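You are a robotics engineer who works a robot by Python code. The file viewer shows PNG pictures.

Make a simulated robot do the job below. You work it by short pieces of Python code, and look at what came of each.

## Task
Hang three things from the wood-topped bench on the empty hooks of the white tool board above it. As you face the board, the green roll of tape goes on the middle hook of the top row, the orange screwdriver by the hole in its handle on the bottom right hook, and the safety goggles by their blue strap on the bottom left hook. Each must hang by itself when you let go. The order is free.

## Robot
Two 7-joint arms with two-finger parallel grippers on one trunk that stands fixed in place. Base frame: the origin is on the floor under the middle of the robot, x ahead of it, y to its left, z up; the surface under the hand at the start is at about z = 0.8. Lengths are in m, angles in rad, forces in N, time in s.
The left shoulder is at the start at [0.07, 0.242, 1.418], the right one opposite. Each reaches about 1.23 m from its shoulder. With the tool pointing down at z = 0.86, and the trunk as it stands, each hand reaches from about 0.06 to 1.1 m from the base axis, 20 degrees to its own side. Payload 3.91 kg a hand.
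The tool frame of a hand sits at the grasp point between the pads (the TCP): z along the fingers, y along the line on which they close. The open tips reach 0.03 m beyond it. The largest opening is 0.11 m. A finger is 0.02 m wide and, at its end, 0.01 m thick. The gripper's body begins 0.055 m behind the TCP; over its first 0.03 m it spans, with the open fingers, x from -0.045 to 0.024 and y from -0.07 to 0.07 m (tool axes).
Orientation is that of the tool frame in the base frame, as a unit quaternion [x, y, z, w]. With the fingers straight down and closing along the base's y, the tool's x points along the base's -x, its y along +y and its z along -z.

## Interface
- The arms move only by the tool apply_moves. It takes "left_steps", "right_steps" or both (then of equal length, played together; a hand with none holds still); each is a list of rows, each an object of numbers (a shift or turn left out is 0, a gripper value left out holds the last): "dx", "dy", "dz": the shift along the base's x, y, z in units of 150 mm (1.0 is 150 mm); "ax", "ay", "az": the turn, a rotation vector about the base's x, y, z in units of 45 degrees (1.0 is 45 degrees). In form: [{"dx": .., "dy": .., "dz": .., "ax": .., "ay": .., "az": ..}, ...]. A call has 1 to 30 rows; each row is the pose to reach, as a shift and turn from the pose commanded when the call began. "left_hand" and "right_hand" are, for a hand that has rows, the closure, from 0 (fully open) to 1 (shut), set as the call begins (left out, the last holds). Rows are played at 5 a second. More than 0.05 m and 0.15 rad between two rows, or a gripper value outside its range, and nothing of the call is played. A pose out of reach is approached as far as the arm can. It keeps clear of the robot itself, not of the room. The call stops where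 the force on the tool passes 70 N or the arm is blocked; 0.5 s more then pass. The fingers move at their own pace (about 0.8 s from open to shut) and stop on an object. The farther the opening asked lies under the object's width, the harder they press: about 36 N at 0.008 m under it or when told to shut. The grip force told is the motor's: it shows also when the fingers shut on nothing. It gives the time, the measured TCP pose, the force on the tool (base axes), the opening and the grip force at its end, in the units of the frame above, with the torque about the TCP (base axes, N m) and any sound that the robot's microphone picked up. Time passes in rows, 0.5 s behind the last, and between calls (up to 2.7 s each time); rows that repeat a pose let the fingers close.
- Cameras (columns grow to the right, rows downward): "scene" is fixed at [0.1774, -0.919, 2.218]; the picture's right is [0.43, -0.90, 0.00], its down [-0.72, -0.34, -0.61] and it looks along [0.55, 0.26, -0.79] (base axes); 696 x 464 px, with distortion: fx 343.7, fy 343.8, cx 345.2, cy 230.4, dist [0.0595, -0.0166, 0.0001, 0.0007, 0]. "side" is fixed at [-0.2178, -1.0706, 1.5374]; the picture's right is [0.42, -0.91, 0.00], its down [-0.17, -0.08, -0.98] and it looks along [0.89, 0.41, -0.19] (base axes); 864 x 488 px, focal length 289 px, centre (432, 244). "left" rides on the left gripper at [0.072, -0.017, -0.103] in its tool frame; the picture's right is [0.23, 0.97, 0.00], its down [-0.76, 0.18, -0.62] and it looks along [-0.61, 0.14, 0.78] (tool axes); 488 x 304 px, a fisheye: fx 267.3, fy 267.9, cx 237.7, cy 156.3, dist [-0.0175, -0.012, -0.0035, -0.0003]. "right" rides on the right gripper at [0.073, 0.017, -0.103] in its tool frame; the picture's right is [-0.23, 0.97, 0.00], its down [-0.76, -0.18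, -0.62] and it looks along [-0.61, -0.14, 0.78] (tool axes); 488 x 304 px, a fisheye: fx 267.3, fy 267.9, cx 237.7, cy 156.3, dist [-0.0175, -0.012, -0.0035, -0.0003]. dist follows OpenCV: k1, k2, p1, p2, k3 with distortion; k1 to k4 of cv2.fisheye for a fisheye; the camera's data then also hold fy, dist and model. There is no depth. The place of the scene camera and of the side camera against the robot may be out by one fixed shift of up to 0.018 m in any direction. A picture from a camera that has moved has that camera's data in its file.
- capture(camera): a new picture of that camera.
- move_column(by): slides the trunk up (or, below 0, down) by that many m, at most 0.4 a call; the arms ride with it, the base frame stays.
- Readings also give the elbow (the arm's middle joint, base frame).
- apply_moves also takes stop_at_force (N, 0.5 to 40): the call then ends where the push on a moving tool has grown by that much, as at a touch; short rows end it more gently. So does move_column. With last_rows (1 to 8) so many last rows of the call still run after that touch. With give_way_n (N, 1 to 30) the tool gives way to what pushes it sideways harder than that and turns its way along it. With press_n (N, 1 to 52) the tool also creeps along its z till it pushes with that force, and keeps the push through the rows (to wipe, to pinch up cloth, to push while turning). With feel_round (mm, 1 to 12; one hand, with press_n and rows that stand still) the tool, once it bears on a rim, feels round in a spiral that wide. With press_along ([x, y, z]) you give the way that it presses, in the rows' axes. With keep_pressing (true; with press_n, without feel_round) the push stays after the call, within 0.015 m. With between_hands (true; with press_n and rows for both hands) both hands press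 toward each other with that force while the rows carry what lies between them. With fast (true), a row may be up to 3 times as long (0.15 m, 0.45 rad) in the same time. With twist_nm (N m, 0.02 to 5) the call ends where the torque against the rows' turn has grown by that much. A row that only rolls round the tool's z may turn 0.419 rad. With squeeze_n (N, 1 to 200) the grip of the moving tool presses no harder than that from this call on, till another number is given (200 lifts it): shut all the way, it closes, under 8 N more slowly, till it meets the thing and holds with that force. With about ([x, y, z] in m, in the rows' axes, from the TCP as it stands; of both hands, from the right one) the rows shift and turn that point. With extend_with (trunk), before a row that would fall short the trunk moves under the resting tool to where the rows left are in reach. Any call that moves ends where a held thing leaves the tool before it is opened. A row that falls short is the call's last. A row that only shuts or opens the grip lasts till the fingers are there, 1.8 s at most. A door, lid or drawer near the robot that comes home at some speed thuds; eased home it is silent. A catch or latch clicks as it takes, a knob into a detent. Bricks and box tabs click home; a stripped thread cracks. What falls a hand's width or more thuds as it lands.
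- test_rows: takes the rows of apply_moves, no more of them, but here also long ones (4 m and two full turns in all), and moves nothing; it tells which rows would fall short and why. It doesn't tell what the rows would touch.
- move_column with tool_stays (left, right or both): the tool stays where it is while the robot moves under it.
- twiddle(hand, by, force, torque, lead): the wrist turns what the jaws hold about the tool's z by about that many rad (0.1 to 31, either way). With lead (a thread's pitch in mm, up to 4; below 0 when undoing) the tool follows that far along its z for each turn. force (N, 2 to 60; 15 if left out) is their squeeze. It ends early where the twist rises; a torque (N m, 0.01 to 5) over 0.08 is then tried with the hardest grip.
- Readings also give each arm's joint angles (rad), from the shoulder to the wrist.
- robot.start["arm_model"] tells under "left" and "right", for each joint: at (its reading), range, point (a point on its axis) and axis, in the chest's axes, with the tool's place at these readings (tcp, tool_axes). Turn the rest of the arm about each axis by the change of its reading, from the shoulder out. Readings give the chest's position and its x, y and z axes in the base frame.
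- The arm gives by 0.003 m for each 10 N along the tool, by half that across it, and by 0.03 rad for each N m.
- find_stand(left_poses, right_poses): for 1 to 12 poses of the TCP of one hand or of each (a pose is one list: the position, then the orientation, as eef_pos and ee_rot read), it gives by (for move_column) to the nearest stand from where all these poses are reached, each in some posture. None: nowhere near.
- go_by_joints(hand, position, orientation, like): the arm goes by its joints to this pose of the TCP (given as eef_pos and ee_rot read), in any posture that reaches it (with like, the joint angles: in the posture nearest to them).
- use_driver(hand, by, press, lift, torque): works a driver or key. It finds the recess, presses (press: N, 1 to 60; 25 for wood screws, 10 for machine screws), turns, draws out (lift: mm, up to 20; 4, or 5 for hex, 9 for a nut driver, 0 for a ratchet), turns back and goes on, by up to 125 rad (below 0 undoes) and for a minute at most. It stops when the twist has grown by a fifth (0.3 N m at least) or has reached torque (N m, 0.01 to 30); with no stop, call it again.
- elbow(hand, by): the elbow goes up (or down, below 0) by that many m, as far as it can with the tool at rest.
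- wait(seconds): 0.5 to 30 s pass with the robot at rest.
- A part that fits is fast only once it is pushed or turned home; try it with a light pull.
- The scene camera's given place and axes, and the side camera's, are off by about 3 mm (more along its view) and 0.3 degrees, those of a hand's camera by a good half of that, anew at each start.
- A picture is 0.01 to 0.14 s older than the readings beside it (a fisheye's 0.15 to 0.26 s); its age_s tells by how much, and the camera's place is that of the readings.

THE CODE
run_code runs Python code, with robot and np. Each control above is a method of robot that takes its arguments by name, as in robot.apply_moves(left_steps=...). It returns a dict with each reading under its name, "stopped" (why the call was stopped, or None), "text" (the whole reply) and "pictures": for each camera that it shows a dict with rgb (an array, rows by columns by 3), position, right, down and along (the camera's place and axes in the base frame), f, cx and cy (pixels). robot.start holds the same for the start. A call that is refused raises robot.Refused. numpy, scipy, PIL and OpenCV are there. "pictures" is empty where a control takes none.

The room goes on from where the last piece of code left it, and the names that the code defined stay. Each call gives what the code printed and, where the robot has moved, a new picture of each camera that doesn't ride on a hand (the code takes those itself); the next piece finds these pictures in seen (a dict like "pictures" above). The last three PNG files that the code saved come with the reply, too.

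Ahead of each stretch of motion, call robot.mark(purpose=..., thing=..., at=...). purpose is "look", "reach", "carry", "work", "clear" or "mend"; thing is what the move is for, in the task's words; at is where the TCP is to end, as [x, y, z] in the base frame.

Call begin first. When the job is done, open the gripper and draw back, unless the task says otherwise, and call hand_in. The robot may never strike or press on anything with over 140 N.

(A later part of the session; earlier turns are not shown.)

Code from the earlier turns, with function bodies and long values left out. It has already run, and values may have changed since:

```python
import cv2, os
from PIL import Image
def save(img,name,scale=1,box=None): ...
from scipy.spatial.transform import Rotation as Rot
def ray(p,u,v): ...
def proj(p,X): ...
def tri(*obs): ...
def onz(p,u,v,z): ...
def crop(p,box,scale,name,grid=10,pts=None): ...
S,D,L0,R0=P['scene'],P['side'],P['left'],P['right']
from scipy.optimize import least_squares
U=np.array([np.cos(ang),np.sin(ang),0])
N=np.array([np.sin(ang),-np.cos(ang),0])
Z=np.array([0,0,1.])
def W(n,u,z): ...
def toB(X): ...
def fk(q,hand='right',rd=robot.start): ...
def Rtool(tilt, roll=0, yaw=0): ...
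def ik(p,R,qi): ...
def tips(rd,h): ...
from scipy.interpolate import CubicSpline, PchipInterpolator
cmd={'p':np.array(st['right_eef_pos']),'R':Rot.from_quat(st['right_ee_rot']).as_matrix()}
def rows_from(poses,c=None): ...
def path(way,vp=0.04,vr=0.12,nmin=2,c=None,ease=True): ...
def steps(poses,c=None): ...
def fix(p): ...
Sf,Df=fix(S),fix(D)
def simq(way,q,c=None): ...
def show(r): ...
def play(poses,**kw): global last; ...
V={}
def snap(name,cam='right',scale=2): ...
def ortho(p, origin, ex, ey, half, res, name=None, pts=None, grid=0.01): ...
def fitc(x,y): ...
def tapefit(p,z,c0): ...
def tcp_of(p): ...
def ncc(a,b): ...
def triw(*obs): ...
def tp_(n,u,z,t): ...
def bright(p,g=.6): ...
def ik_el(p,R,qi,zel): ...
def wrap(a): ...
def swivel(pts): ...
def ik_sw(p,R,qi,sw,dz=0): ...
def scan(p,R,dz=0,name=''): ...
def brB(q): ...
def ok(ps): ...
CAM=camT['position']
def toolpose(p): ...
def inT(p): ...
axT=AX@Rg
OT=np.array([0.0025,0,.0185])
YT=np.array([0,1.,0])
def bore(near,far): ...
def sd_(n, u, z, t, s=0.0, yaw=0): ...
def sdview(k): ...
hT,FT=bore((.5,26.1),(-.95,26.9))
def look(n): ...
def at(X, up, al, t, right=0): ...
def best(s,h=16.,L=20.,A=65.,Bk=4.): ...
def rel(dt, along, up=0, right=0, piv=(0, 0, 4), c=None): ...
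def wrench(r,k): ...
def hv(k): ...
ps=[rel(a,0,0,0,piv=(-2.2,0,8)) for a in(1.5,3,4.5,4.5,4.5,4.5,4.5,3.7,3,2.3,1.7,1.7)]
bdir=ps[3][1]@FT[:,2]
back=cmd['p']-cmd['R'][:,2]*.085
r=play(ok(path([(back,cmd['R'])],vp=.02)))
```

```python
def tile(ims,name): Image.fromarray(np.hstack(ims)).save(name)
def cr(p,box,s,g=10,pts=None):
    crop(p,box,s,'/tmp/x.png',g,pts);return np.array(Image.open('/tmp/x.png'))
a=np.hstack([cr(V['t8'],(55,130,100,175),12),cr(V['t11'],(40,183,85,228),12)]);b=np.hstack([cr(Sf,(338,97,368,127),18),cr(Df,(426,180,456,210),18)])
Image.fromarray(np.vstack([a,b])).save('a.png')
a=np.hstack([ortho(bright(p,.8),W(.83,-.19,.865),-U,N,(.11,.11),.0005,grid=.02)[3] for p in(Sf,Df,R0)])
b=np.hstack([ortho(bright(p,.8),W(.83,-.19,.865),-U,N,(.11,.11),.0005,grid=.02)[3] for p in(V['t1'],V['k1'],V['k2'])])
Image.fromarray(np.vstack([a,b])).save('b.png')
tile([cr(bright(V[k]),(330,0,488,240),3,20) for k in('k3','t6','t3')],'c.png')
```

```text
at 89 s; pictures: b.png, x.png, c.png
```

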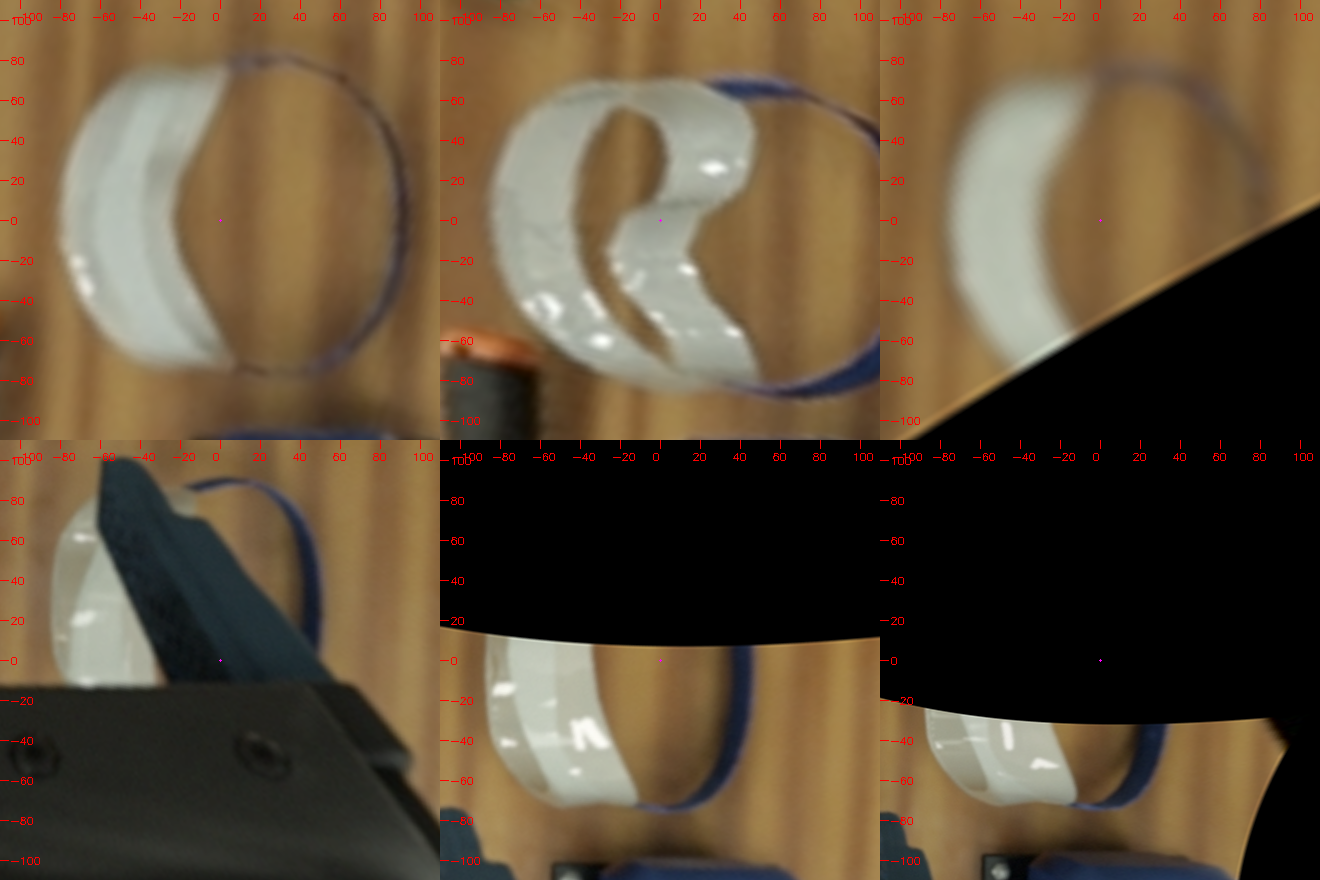

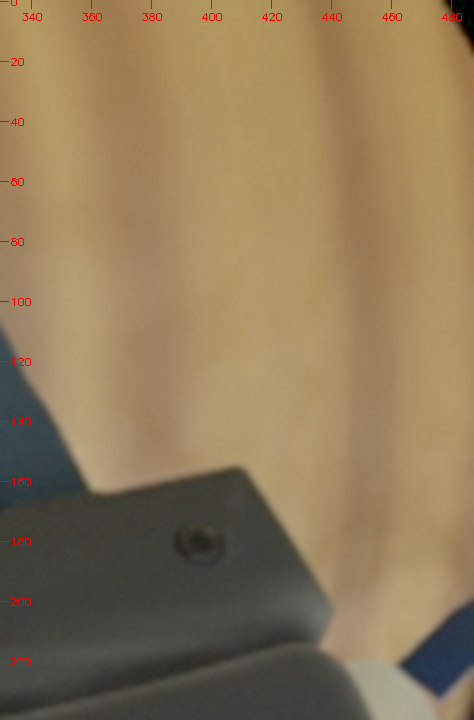

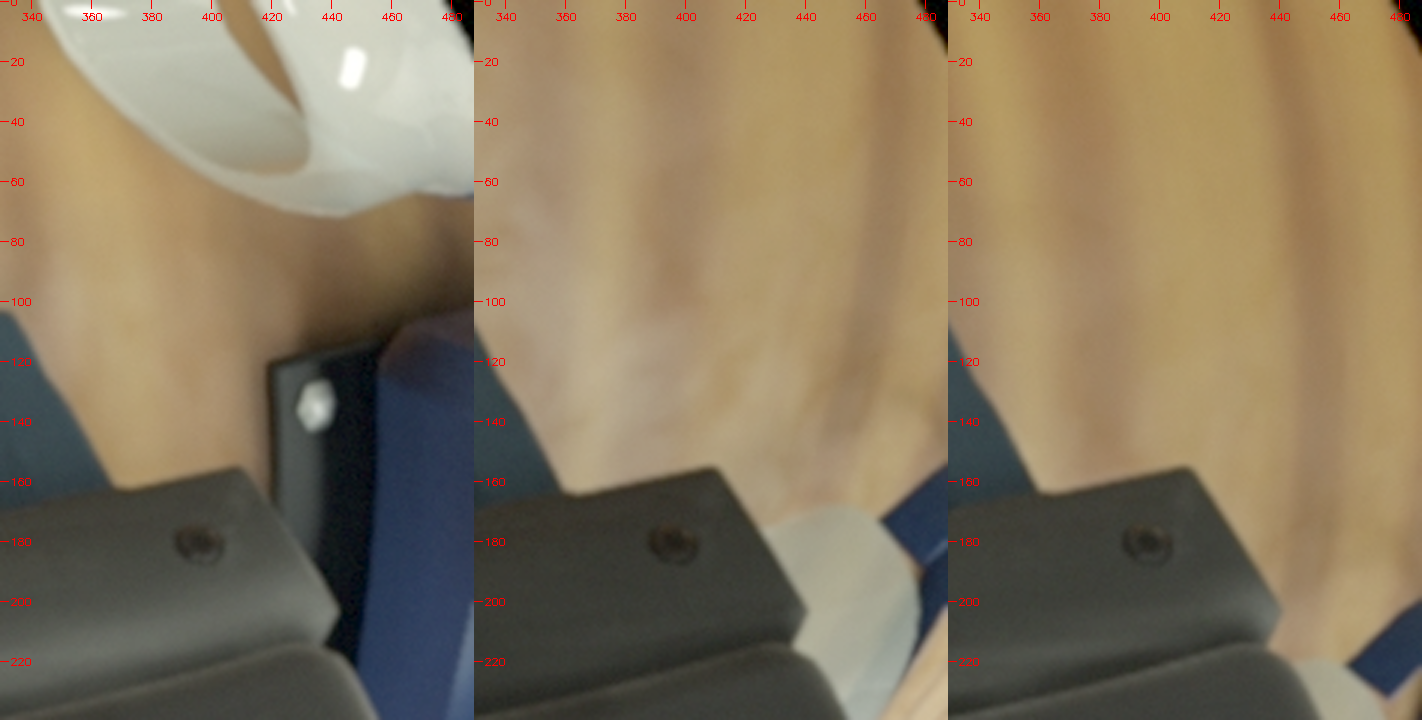

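View /workdir/runs/start0/a.png

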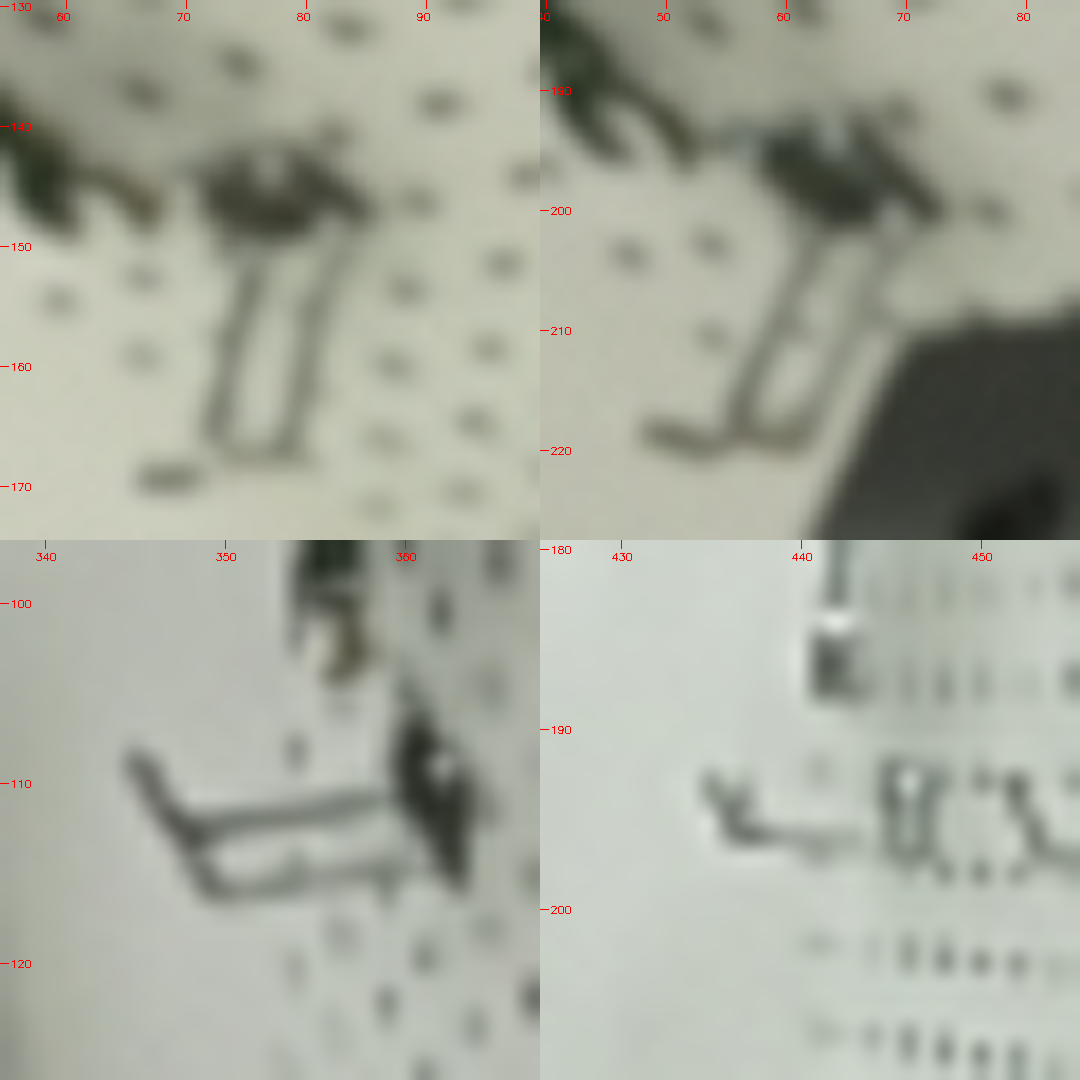

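```python
import io
def cr(p,box,s,g=10,pts=None):
    crop(p,box,s,'/tmp/x.bmp',g,pts);return np.array(Image.open('/tmp/x.bmp'))
def px(p,x,y=0): return proj(p,W(.83+y/1000,-.19-x/1000,.865))
feat={'top front':[(Sf,-80),(Df,-84.5),(V['k1'],-76),(R0,-76)],'top back':[(Sf,-38),(Df,-42.5),(V['k1'],-34)],
'bottom front':[(V['k1'],-87.5),(Df,-22)],'strap top':[(Sf,89),(V['k1'],47)],'strap bottom':[(Sf,94),(V['k1'],36)]}
for k,o in feat.items():
    X,e=tri(*[(p,*px(p,x)) for p,x in o]);print(k,toB(X),e)
for k,o in {'strap far end top':[(V['t6'],464.5,172),(V['t2'],441,184.5),(Df,447,412)],'strap far end bottom':[(V['t6'],476.5,188),(V['t2'],449.5,192.5),(Df,447,418)]}.items():
    X,e=tri(*o);print(k,toB(X),e)
# strap in its own tilted plane
gt=np.deg2rad(14);GU=U*np.cos(gt)+Z*np.sin(gt)
a=np.hstack([ortho(bright(p,.8),W(.83,-.19,.838),-GU,N,(.11,.11),.0005,grid=.02)[3] for p in(Sf,Df,V['t2'])])
b=np.hstack([ortho(bright(p,.8),W(.83,-.19,.838),-GU,N,(.11,.11),.0005,grid=.02)[3] for p in(V['t1'],V['k1'],V['k2'])])
Image.fromarray(np.vstack([a,b])).save('b.png')
```

```text
top front [ 0.8288 -0.1129  0.8711] [0.0012, 0.001, 0.0005, 0.0015]
top back [ 0.8289 -0.1536  0.8704] [0.0008, 0.0008, 0.0002]
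bottom front [ 0.8444 -0.1135  0.816 ] [0.0035, 0.0035]
strap top [ 0.8362 -0.2696  0.8189] [0.0039, 0.0039]
strap bottom [ 0.839  -0.2706  0.7983] [0.0056, 0.0056]
strap far end top [ 0.9143 -0.1816  0.8336] [0.0045, 0.0042, 0.0024]
strap far end bottom [ 0.9014 -0.1998  0.835 ] [0.0031, 0.0013, 0.003]
at 89 s; pictures: b.png
```

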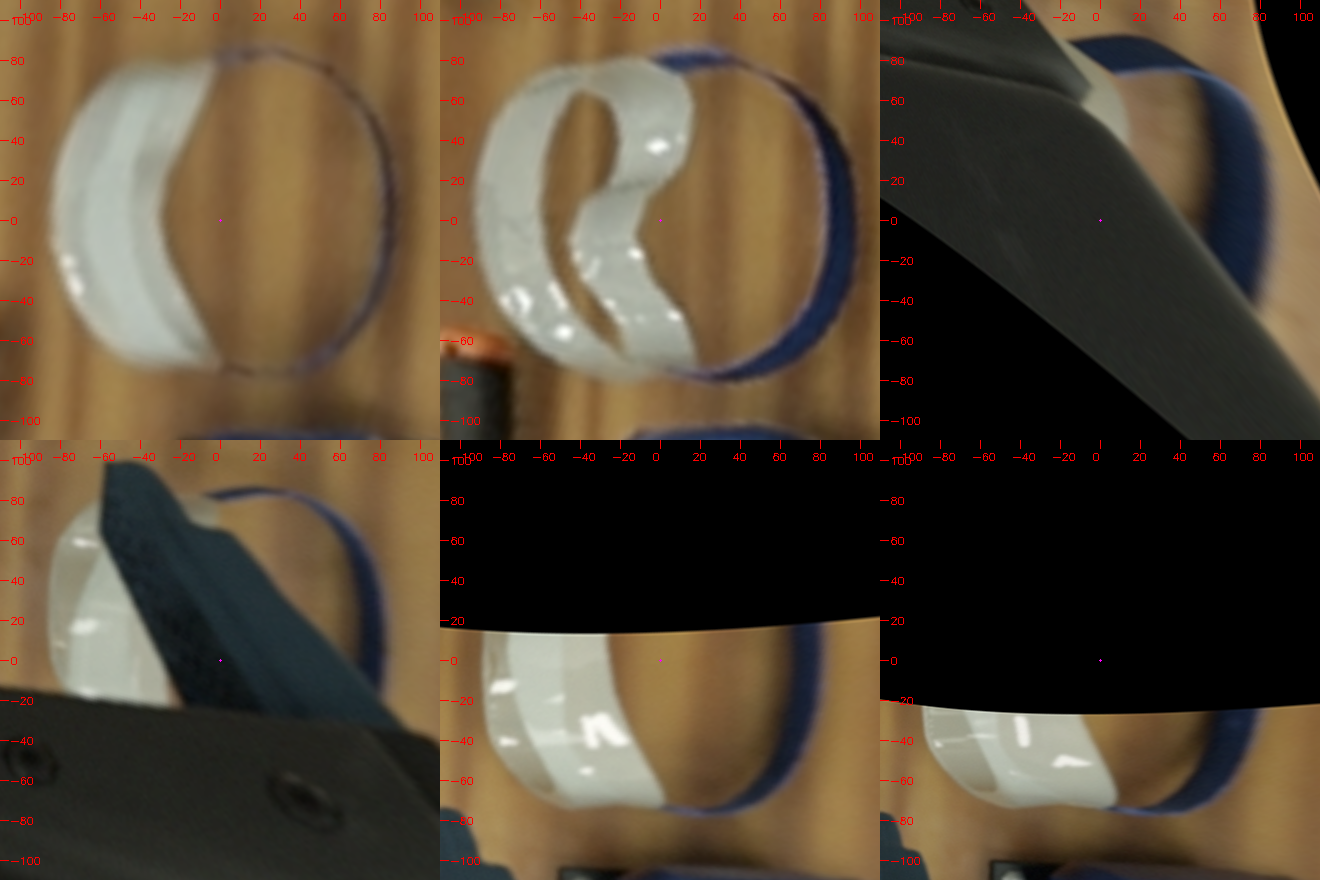

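```python
OL={'Lb':[(V['t8'],72.3,167.8),(V['t11'],55.3,219.3),(Sf,347.3,112.7),(Df,435.8+.5,195.8-.7)],
'Rb':[(V['t8'],78.3,167.7),(V['t11'],61,219.3),(Sf,349.3,116),(Df,437+.5,195.8-.7)],
'Lt':[(V['t8'],66,169.3),(V['t11'],48.3,218.3),(Sf,344.6,108.3),(Df,434.6+.5,192.3-.7)],
'Rr':[(V['t8'],82.5,149.3),(V['t11'],69,201.5),(Sf,361.5,114.6),(Df,446.5+.5,196.6-.7)]}
H3={}
for k,o in OL.items():
    H3[k],e=triw(*o);print(k,toB(H3[k]),e)
print('wrench end',toB(triw((V['t8'],63.5,148),(V['t11'],49,196),(Sf,355.5,104),(Df,442,187.5))[0]))
gt=np.deg2rad(13);GU=U*np.cos(gt)+Z*np.sin(gt);GA=-U*np.sin(gt)+Z*np.cos(gt)
# goggle frame: x to the strap's back (up when hung), z down the loop's axis (into the board when hung)
G0=np.stack([-GU,np.cross(-GA,-GU),-GA],1);print(toB(G0.T))
Rs=G0@Rot.from_euler('z',-20,degrees=True).as_matrix()
top=W(.83,-.19,.838)-GU*.040+N*(-.0735);print('strap top at the grip',toB(top))
pre=top+GA*.085
way=[(W(.87,-.27,1.50),Rtool(36,-172)),(W(.80,-.26,1.22),Rtool(55,-150)),(pre,Rs)]
ps=path(way,vp=.038);print(steps(ps),robot.test_rows(right_steps=rows_from(ps))['text'])
Rh=Rtool(8,-200)
print(robot.test_rows(right_steps=rows_from(way+[(top+GA*.004,Rs),(top+GA*.1,Rs),(W(.9,.1,1.3),Rtool(40,-170)),(W(1.05,.395,1.49),Rh),(W(1.13,.395,1.47),Rtool(3,-200))]))['text'])
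```

```text
Lb [1.1348 0.4634 1.5056] [-0.9  0.6  0.5  0.2  0.4  0.1  1.2 -0.6]
Rb [1.1331 0.4443 1.5057] [-0.8  0.   0.7  0.5 -0.1 -0.   1.1 -0.5]
Lt [1.1252 0.4636 1.5225] [-0.8  0.2  0.2  0.2  0.5  0.7  0.6 -0.5]
Rr [1.1794 0.4482 1.4996] [-0.8 -0.2  1.1  0.3 -0.4 -0.4 -0.2 -0.2]
wrench end [1.1609 0.4591 1.5421]
[[-0.     -0.9744 -0.225 ]
 [-1.      0.      0.    ]
 [-0.      0.225  -0.9744]]
strap top at the grip [ 0.7565 -0.229   0.829 ]
(22, np.float64(0.040692800971469927), 0.1141054726907952) every row is in reach
every row is in reach
at 89 s; pictures: scene, side
```

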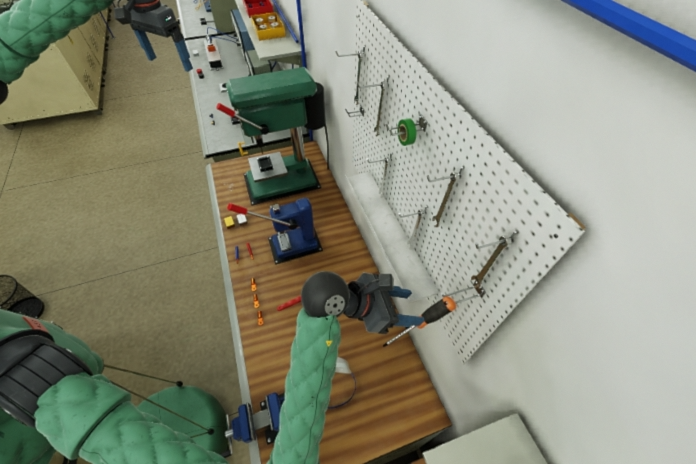

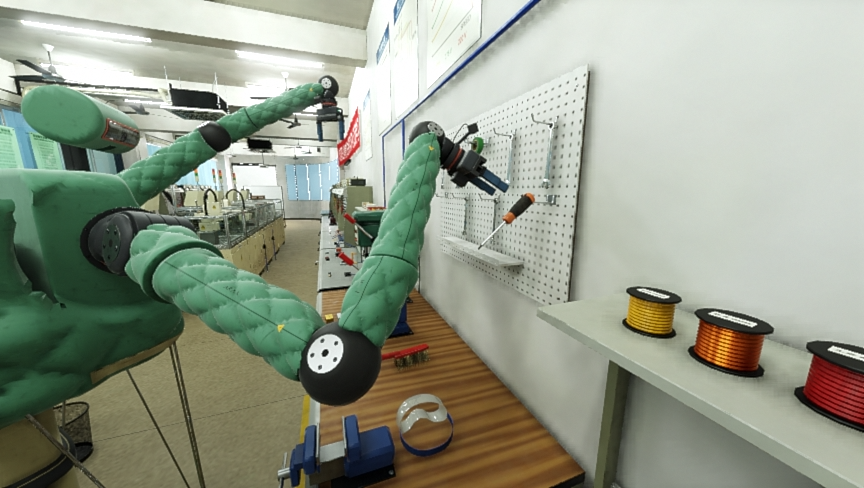

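```python
robot.mark(purpose='reach',thing='safety goggles',at=(top+GA*.008).tolist())
cmd['p']=cmd['p']+W(.001,-.0013,-.0015);cmd['R']=Rot.from_rotvec(W(.005,.003,.007)).as_matrix()@cmd['R']
r=play(ok(path(way,vp=.038)),right_hand=0.78)
snap('g1')
_=ortho(bright(V['g1'],.7),top,Rs[:,1],Rs[:,0],(.12,.07),.0002,'a.png')
```

```text
(22, np.float64(0.040871503258258925), 0.11416407220367907) every row is in reach
t 94.9 stopped None pos [ 0.7585 -0.2473  0.9114] err mm [ 2.   0.8 -0.4] rot err [-0.0043  0.0035 -0.0054]
  F [-0.3 -0.6  0.6] T [-0.04 -0.01 -0.03] w 0.0247 g 0.1 q [-0.492, 0.538, 0.733, 1.965, 0.941, -1.719, -1.454] elbow [ 0.29 -0.47  1.01] chest [0.0089, -0.0058, 1.4191]
  > right joints allow a turn about the tool's z of: [4.712, -1.745]
g1 cam in tool [ 0.0718  0.0173 -0.1047] [-0.608  -0.1383  0.7818] [-0.2255  0.9742 -0.0029]
at 95 s; pictures: scene, side, g1.png, a.png
```

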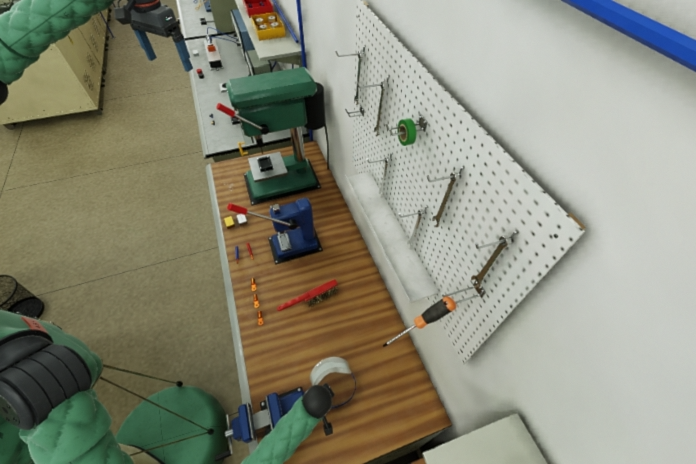

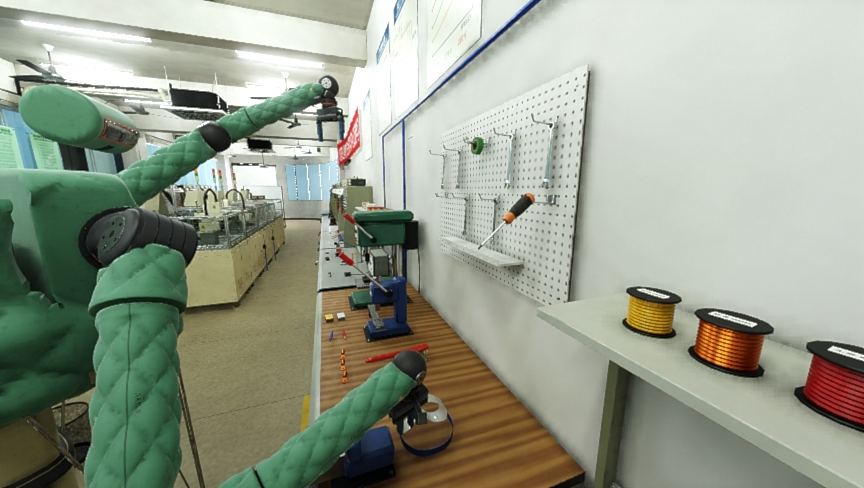

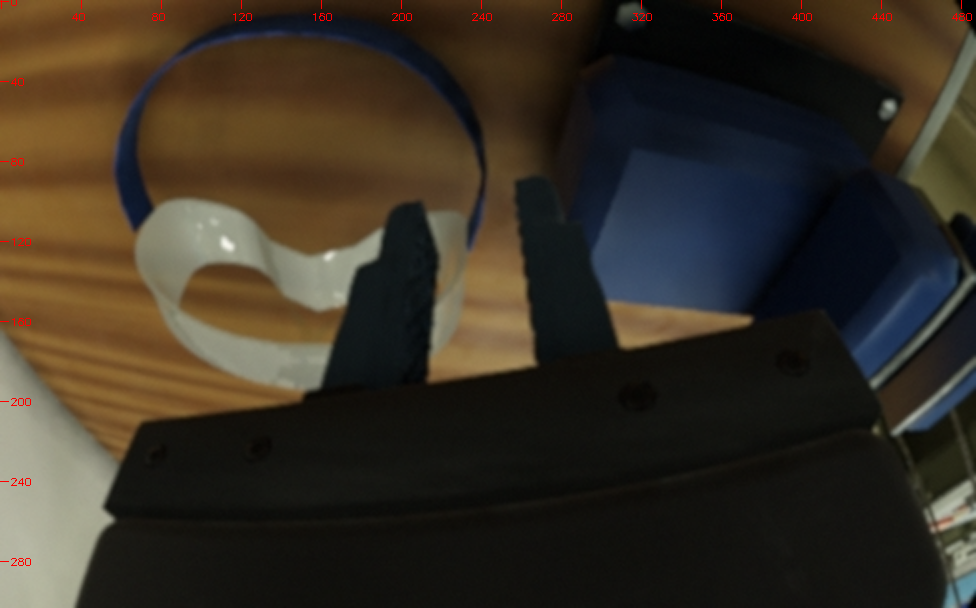

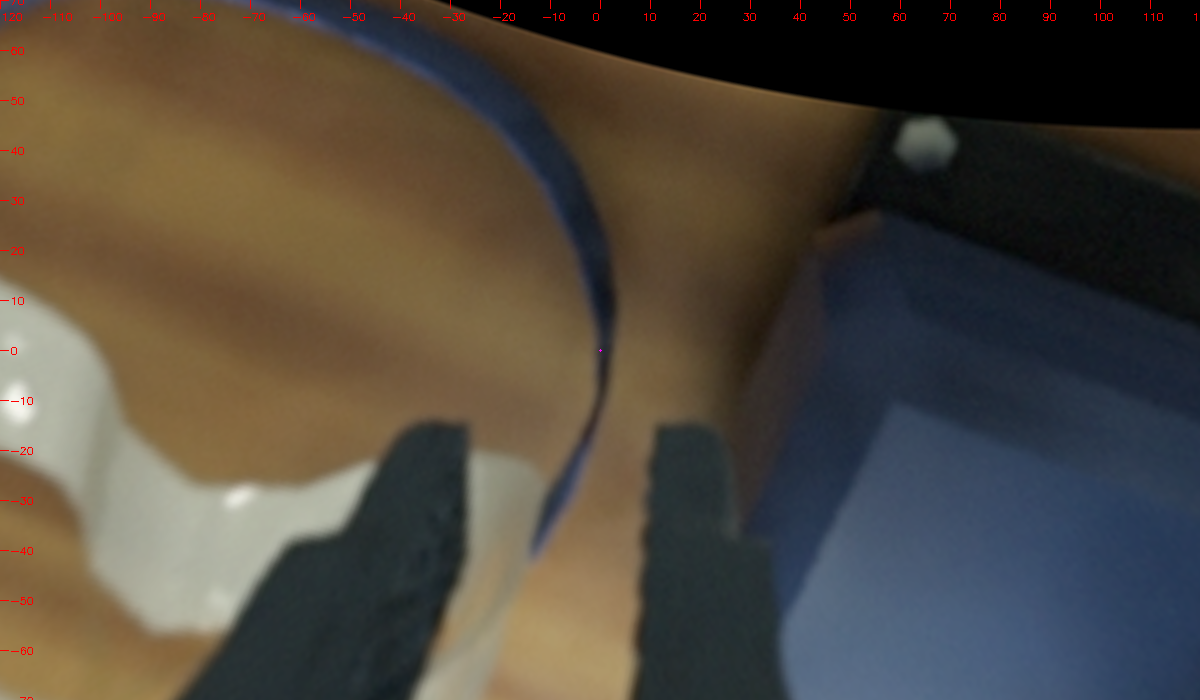

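```python
P_,R_=toolpose(V['g1']);print(toB(P_-cmd['p']))
pgr=top+GA*.0065-Rs[:,0]*.003-N*.001
r=play(ok(path([(pgr,Rs)],vp=.016)),right_hand=0.85)
snap('g2')
P_,R_=toolpose(V['g2']);print(toB(P_-cmd['p']))
_=ortho(bright(inT(V['g2']),.6),np.array([.0025,0,.007]),YT,np.array([1.,0,0]),(.05,.04),.0001,'a.png',grid=.005)
```

```text
[0.0007 0.0013 0.0004]
(7, np.float64(0.01552899755008044), 3.874932194710948e-17) every row is in reach
t 96.6 stopped None pos [ 0.7558 -0.227   0.8359] err mm [ 1.4  0.7 -0.1] rot err [-0.0038  0.0051 -0.0024]
  F [-0.6 -0.3  0.1] T [ 0.01 -0.    0.02] w 0.0163 g 0.1 q [-0.468, 0.497, 0.634, 1.88, 0.866, -1.611, -1.487] elbow [ 0.28 -0.45  0.99] chest [0.0091, -0.0055, 1.4189]
  > right joints allow a turn about the tool's z of: [6.283, -1.745]
g2 cam in tool [ 0.0725  0.0174 -0.1038] [-0.6055 -0.1409  0.7834] [-0.2292  0.9733 -0.0021]
[ 0.0006  0.0005 -0.0005]
at 97 s; pictures: scene, side, g2.png, a.png
```

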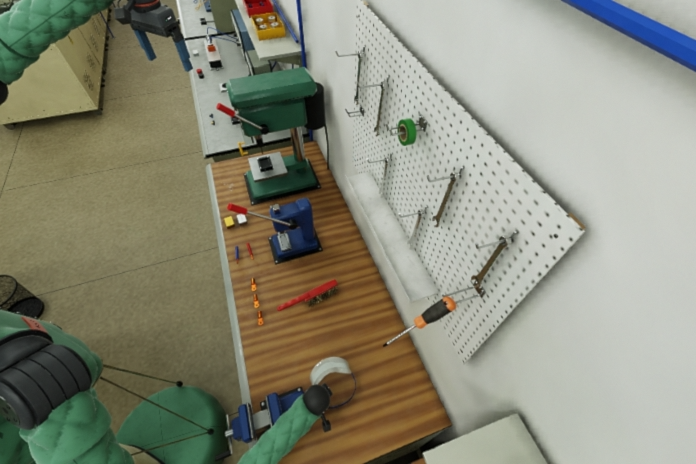

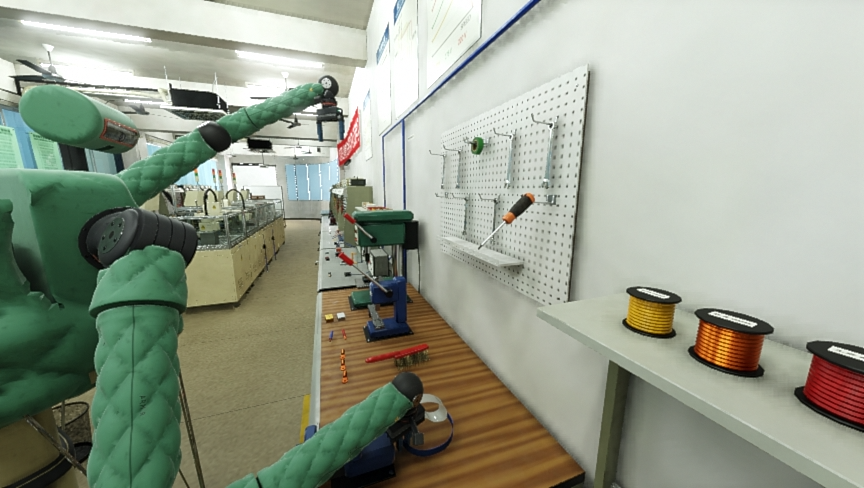

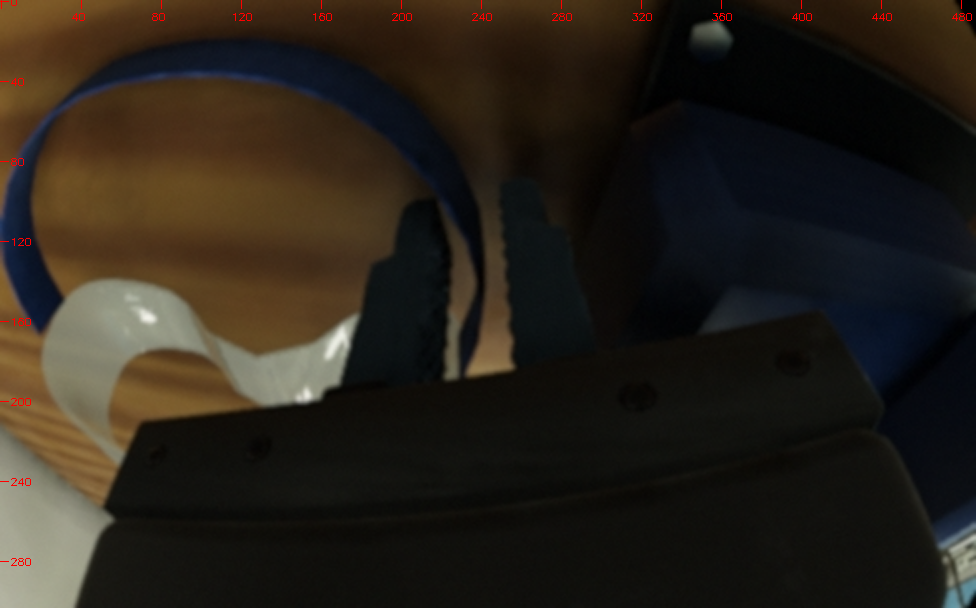

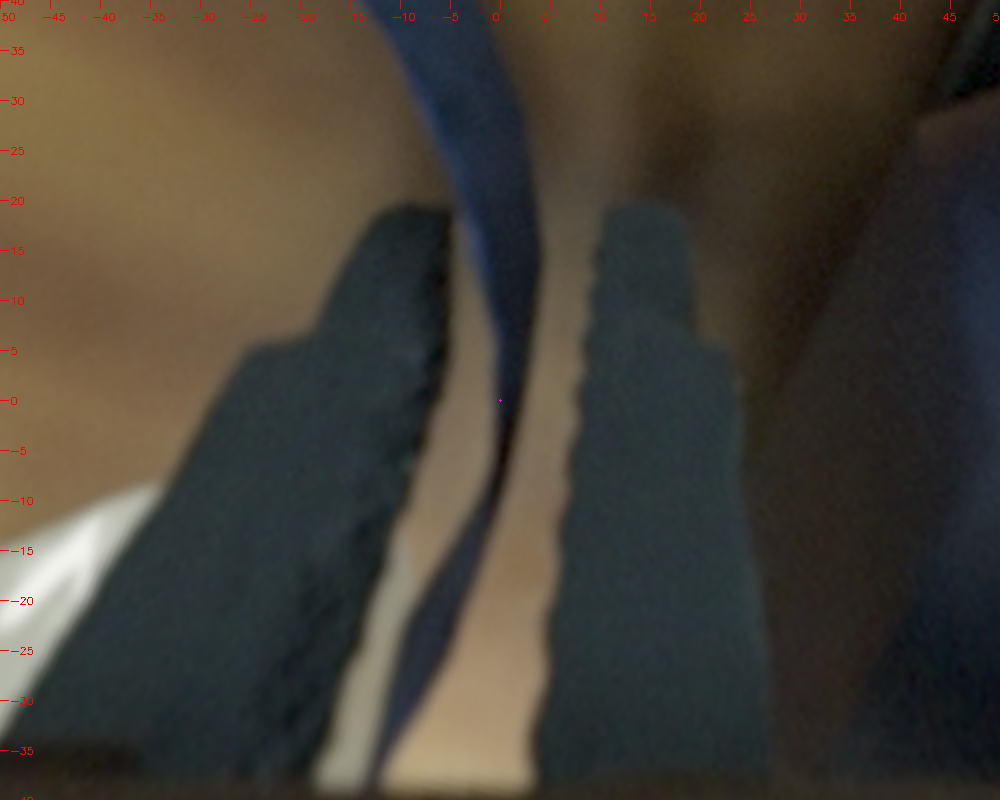

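```python
r=play([(cmd['p'],cmd['R'])],right_hand=1.0)
snap('g3',scale=0)
robot.mark(purpose='carry',thing='safety goggles',at=W(1.125,.38,1.47).tolist())
r=play(ok(path([(cmd['p']+W(.008,0,.075),Rs)],vp=.018)))
snap('g4',scale=0)
Image.fromarray(np.vstack([cr(bright(V[k]),(0,0,320,210),3,20) for k in('g3','g4')])).save('a.png')
```

```text
t 97.4 stopped None pos [ 0.7548 -0.2287  0.836 ] err mm [ 0.3 -1.   0. ] rot err [-0.0049  0.0094 -0.0019]
  F [ 0.1 -0.6  0.8] T [-0.05  0.08  0.02] w 0.0045 g 35.9 q [-0.468, 0.497, 0.632, 1.876, 0.866, -1.611, -1.487] elbow [ 0.28 -0.45  0.99] chest [0.0092, -0.0057, 1.4189]
  > right joints allow a turn about the tool's z of: [6.283, -1.745]
g3 cam in tool [ 0.0716  0.0168 -0.1023] [-0.605  -0.1405  0.7836] [-0.2275  0.9738 -0.0009]
(7, np.float64(0.014906217370065696), 0.0) every row is in reach
t 99.3 stopped None pos [ 0.763  -0.2276  0.9124] err mm [0.5 0.1 1.4] rot err [-0.0027  0.0008 -0.0029]
  F [-0.2  0.2  0.1] T [-0.05  0.05  0.03] w 0.0045 g 36.4 q [-0.459, 0.538, 0.702, 1.967, 0.923, -1.726, -1.433] elbow [ 0.3  -0.46  1.  ] chest [0.0093, -0.0057, 1.4194]
  > right joints allow a turn about the tool's z of: [4.712, -1.745]
g4 cam in tool [ 0.0725  0.0166 -0.1033] [-0.6069 -0.1392  0.7826] [-0.2252  0.9743 -0.0014]
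at 99 s; pictures: scene, side, a.png
```

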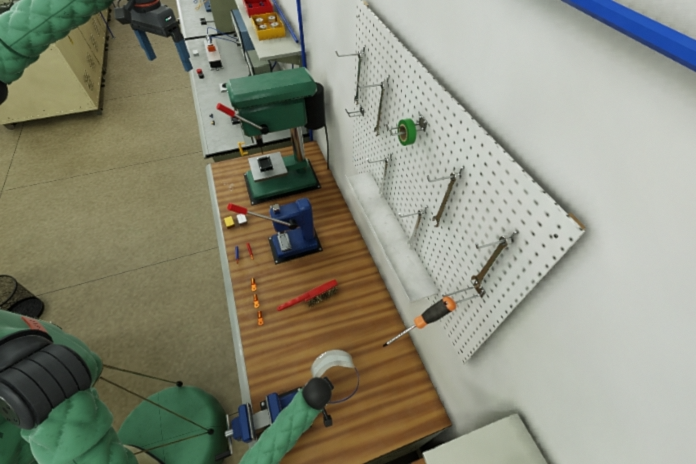

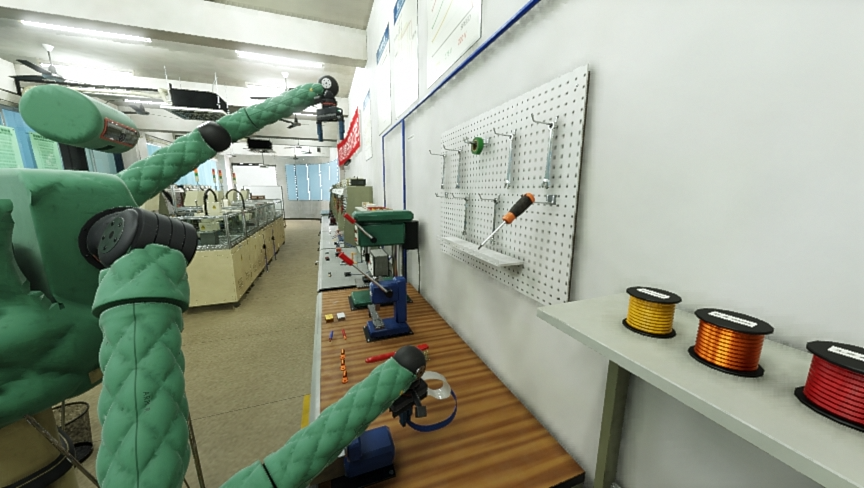

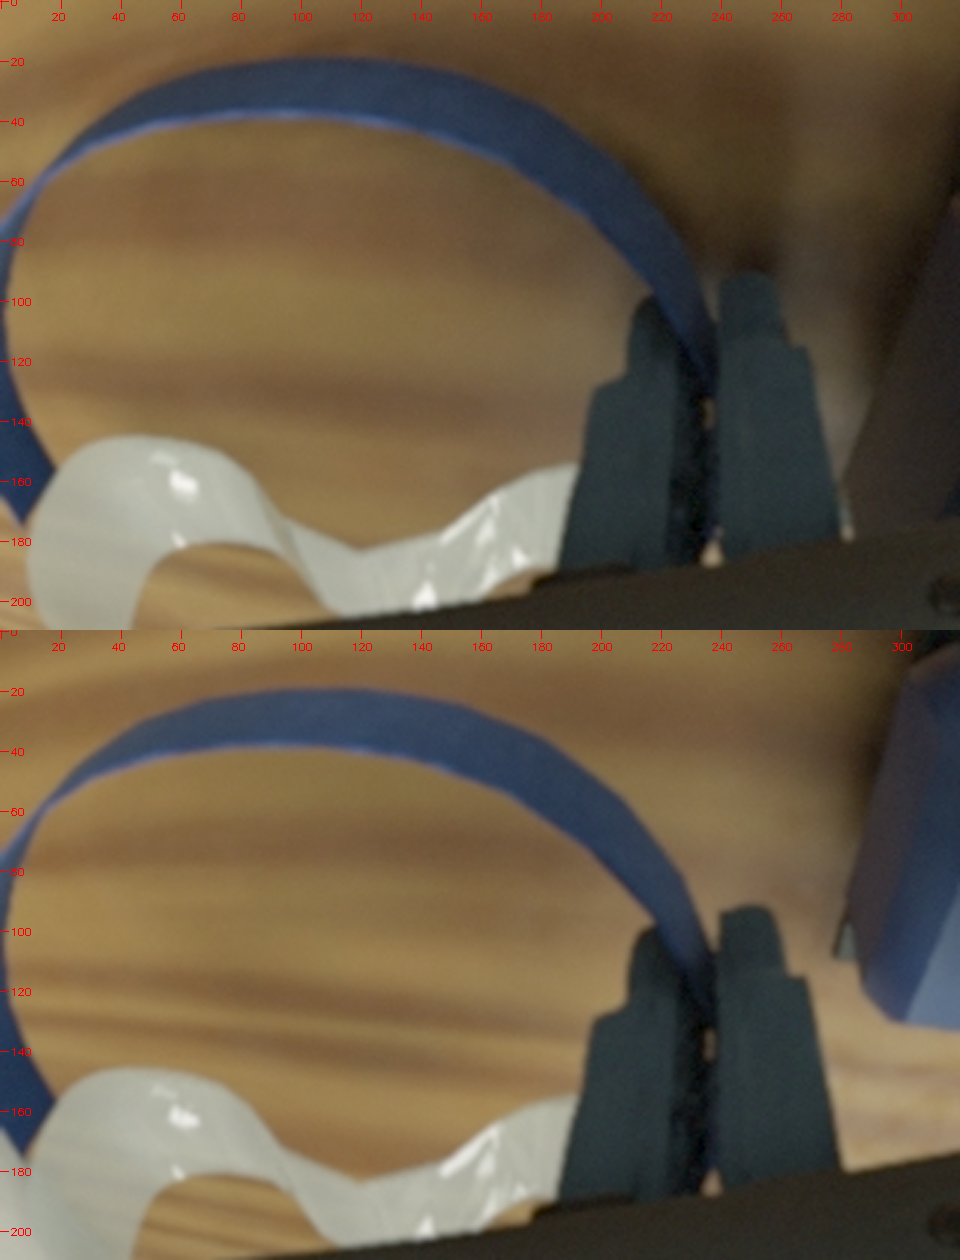

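```python
a=np.deg2rad(22);gx=np.array([np.cos(a),np.sin(a),0]);gy=np.array([-np.sin(a),np.cos(a),0])
tile([ortho(bright(inT(V[k]),.7),np.array([0,0,.0065])-gy*.07,gy,gx,(.1,.1),.0003,grid=.02)[3] for k in('g2','g4')],'a.png')
```

```text
at 99 s; pictures: a.png
```

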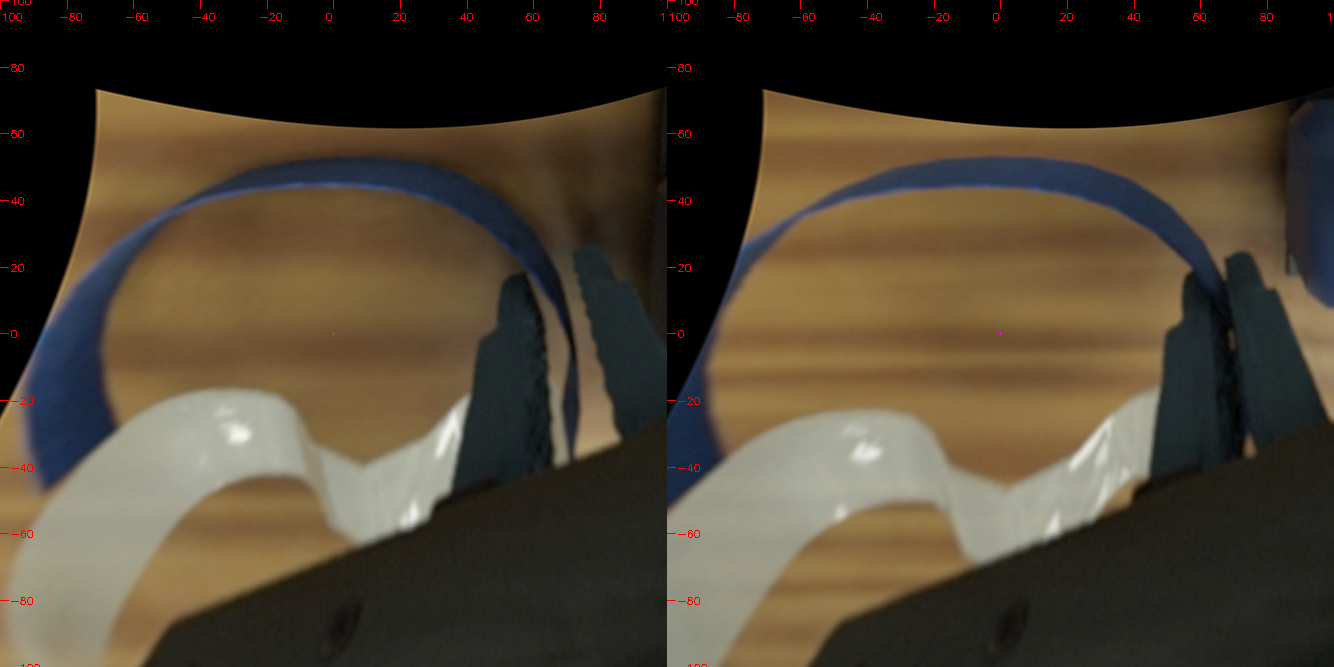

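```python
O2=np.array([0,0,.0065])-gy*.07
def lift(y,x,z):
    X=O2+gy*y/1000+gx*x/1000;d=X-CAM;return CAM+d*(z-CAM[2])/d[2]
def flat(X):
    d=X-CAM;Y=CAM+d*((.0065-CAM[2])/d[:,2])[:,None];return np.c_[(Y-O2)@gy,(Y-O2)@gx]*1000
def curve(pts,z):
    Pn=np.array([lift(y,x,z+.002*(70-y)/160) for y,x in pts]);s=np.r_[0,np.cumsum(np.linalg.norm(np.diff(Pn,axis=0),axis=1))]
    return CubicSpline(s,Pn)(np.linspace(0,s[-1],1500))
Ct=curve([(70,0),(60,21),(40,38),(20,43.5),(0,45),(-20,44),(-40,39.5),(-70,24),(-80,14),(-88,0),(-92,-15),(-92,-30),(-87.5,-47.5)],.0065)
Cb=curve([(60,32),(40,47),(20,52.3),(0,52.7),(-20,49.5),(-40,41.5),(-60,24),(-67,8),(-69,-6),(-68,-18),(-65,-28)],.0255)
F3=np.array([lift(9,-40,.02),lift(-65,-28,.027)])
t4=np.array([(60,19),(40,36.5),(20,42.5),(0,44.3),(-20,44),(-40,41.5),(-60,35),(-78,25)]);b4=np.array([(40,46),(0,53),(-40,46),(-80,15),(-89,-13)]);f4=np.array([(2.5,-47),(-85,-37)])
pv=np.array([.0025,0,.016])
def mv(x,Pn): return (Pn-pv)@Rot.from_rotvec(x[:3]).as_matrix().T+pv+x[3:]/1000
def res(x):
    return np.r_[[np.linalg.norm(flat(mv(x,Ct))-q,axis=1).min() for q in t4],[np.linalg.norm(flat(mv(x,Cb))-q,axis=1).min() for q in b4],(flat(mv(x,F3))-f4).ravel()*.5,x[3:]*.7]
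so=least_squares(res,np.zeros(6)+.01,diff_step=1e-2);print(np.degrees(so.x[:3]),so.x[3:],so.fun.round(1))
Rd=Rot.from_rotvec(so.x[:3]).as_matrix()
a=np.deg2rad(20.5);GT=Rd@np.stack([[np.cos(a),np.sin(a),0],[-np.sin(a),np.cos(a),0],[0,0,1]],1)
apT=mv(so.x,(lift(-8,44.8,.0075)+np.array([0,0,.0095]))[None])[0];print(apT,GT)
def gg(n,u,z,t,roll=0):
    R=Rtool(t,-180+roll)@GT.T;return (W(n,u,z)-R@apT,R)
band=np.r_[mv(so.x,Ct[::100]),mv(so.x,Ct[::100]+np.array([0,0,.019]))]
way=[(W(.78,-.15,1.08),Rtool(72,-135)),gg(.90,.22,1.47,30,8),gg(1.05,.454,1.548,16)]
ps=path(way,vp=.034);print(steps(ps),robot.test_rows(right_steps=rows_from(way+[gg(1.14,.454,1.535,10),gg(1.148,.454,1.508,0)]))['text'])
gog=np.r_[band,[apT+GT@np.array(v) for v in[(-.165,0,.033),(-.165,0,-.033),(-.13,.07,.033),(-.13,-.07,.033),(-.13,.07,-.033),(-.13,-.07,-.033)]]]
for p_,R_ in ps[::3]:
    G=toB(p_+gog@R_.T);print(toB(p_).round(2),G.min(0).round(2),G.max(0).round(2))
snap('d21','side',0);snap('s21','scene',0);P_,R_=toolpose(V['g4'])
tile([cr(V['d21'],(390,360,470,440),7,20,proj(V['d21'],P_+gog@R_.T)),cr(V['s21'],(295,335,375,415),7,20,proj(V['s21'],P_+gog@R_.T))],'a.png')
```

```text
[5.1096 1.6642 1.7546] [-0.473  -1.5651 -0.5568] [ 0.6  0.5  0.1  0.   0.1  0.6  0.1  1.3  0.3  0.2  0.5  0.1  0.3  0.3
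  0.5  0.2 -0.6 -0.3 -1.1 -0.4]
[ 0.0719 -0.0554  0.0095] [[ 0.9256 -0.3773  0.0304]
 [ 0.3785  0.9214 -0.0886]
 [ 0.0055  0.0935  0.9956]]
(30, np.float64(0.03670604140073882), 0.1094488971558403) every row is in reach
[ 0.76 -0.22  0.92] [ 0.76 -0.27  0.89] [ 0.93 -0.1   0.97]
[ 0.77 -0.19  1.01] [ 0.76 -0.22  0.97] [ 0.93 -0.05  1.07]
[ 0.78 -0.14  1.09] [ 0.75 -0.16  1.04] [0.93 0.   1.15]
[ 0.79 -0.09  1.18] [ 0.75 -0.1   1.11] [0.92 0.07 1.24]
[ 0.81 -0.02  1.27] [ 0.75 -0.03  1.19] [0.91 0.14 1.33]
[0.82 0.05 1.35] [0.77 0.04 1.26] [0.91 0.22 1.4 ]
[0.85 0.12 1.41] [0.78 0.12 1.3 ] [0.91 0.28 1.46]
[0.88 0.19 1.45] [0.81 0.19 1.33] [0.93 0.36 1.5 ]
[0.93 0.27 1.48] [0.87 0.27 1.36] [0.97 0.43 1.53]
[1.   0.35 1.5 ] [0.95 0.35 1.38] [1.04 0.51 1.55]
at 99 s; pictures: scene, side, a.png
```

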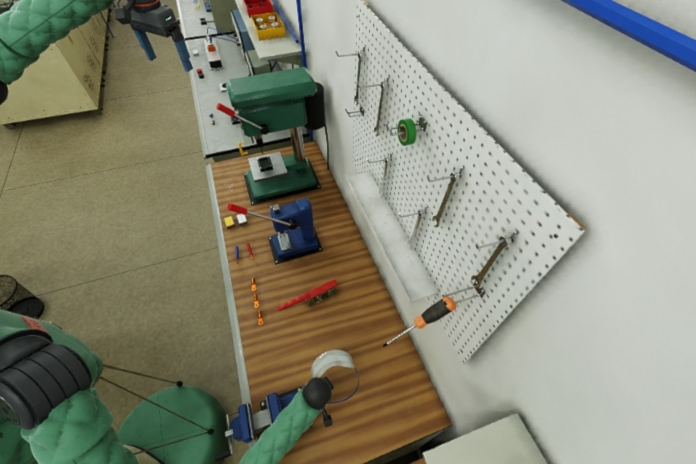

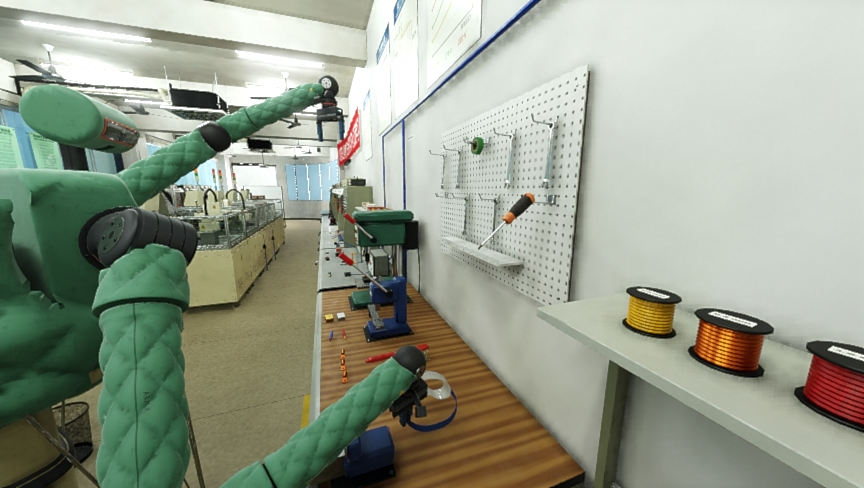

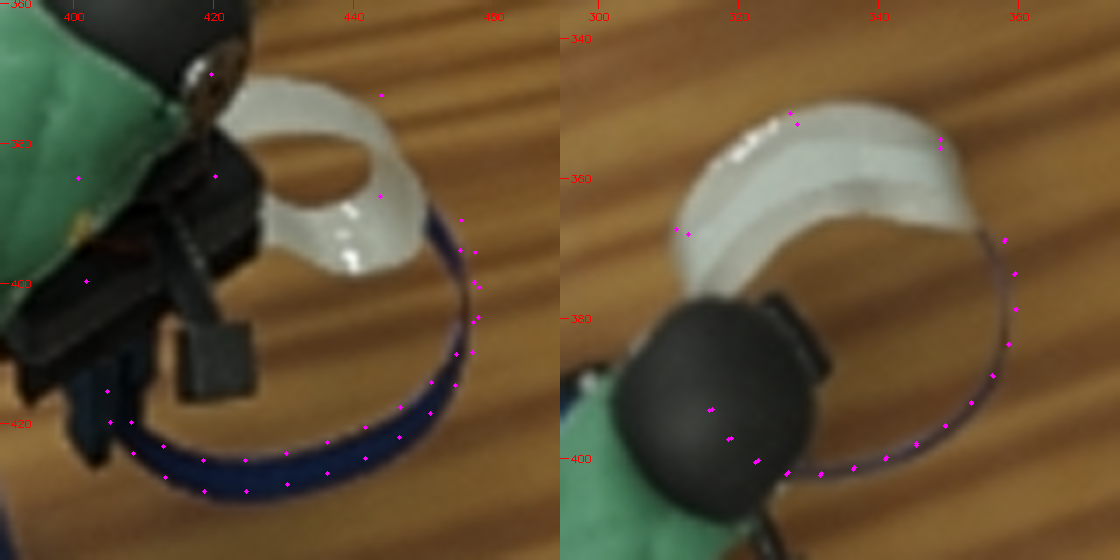

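```python
r=play(ok(ps))
def lookg(n):
    snap('g'+n,scale=0);snap('sg'+n,'scene',0);snap('dg'+n,'side',0)
    P_,R_=toolpose(V['g'+n]);print('apex',toB(P_+R_@apT),'axis',toB(R_@GT[:,2]),'up',toB(R_@GT[:,0]))
    hk=np.array(list(H3.values()))
    crop(V['g'+n],(0,0,300,210),4,'a.png',20,proj(V['g'+n],np.r_[hk,P_+band@R_.T]))
    tile([cr(V['dg'+n],(400,170,470,245),9,20),cr(V['sg'+n],(305,90,380,165),9,20)],'b.png')
lookg('5')
```

```text
(30, np.float64(0.03670604140073882), 0.1094488971558403) every row is in reach
t 106.5 stopped None pos [1.0225 0.3796 1.5088] err mm [1.1 2.9 0.1] rot err [ 0.0031  0.0004 -0.0012]
  F [ 0.6  0.5 -0.1] T [-0.04  0.01  0.  ] w 0.0045 g 36.2 q [-0.902, 2.499, 0.799, 1.515, 0.787, -1.405, -1.756] elbow [ 0.69 -0.08  1.67] chest [0.0167, -0.0049, 1.4187]
  > right joints allow a turn about the tool's z of: [4.887, -1.222]
g5 cam in tool [ 0.0725  0.0175 -0.1024] [-0.607  -0.1402  0.7822] [-0.2267  0.974  -0.0015]
apex [1.0528 0.4558 1.5479] axis [ 0.9611 -0.0011 -0.276 ] up [ 0.276  -0.002   0.9611]
at 106 s; pictures: scene, side, a.png, b.png
```

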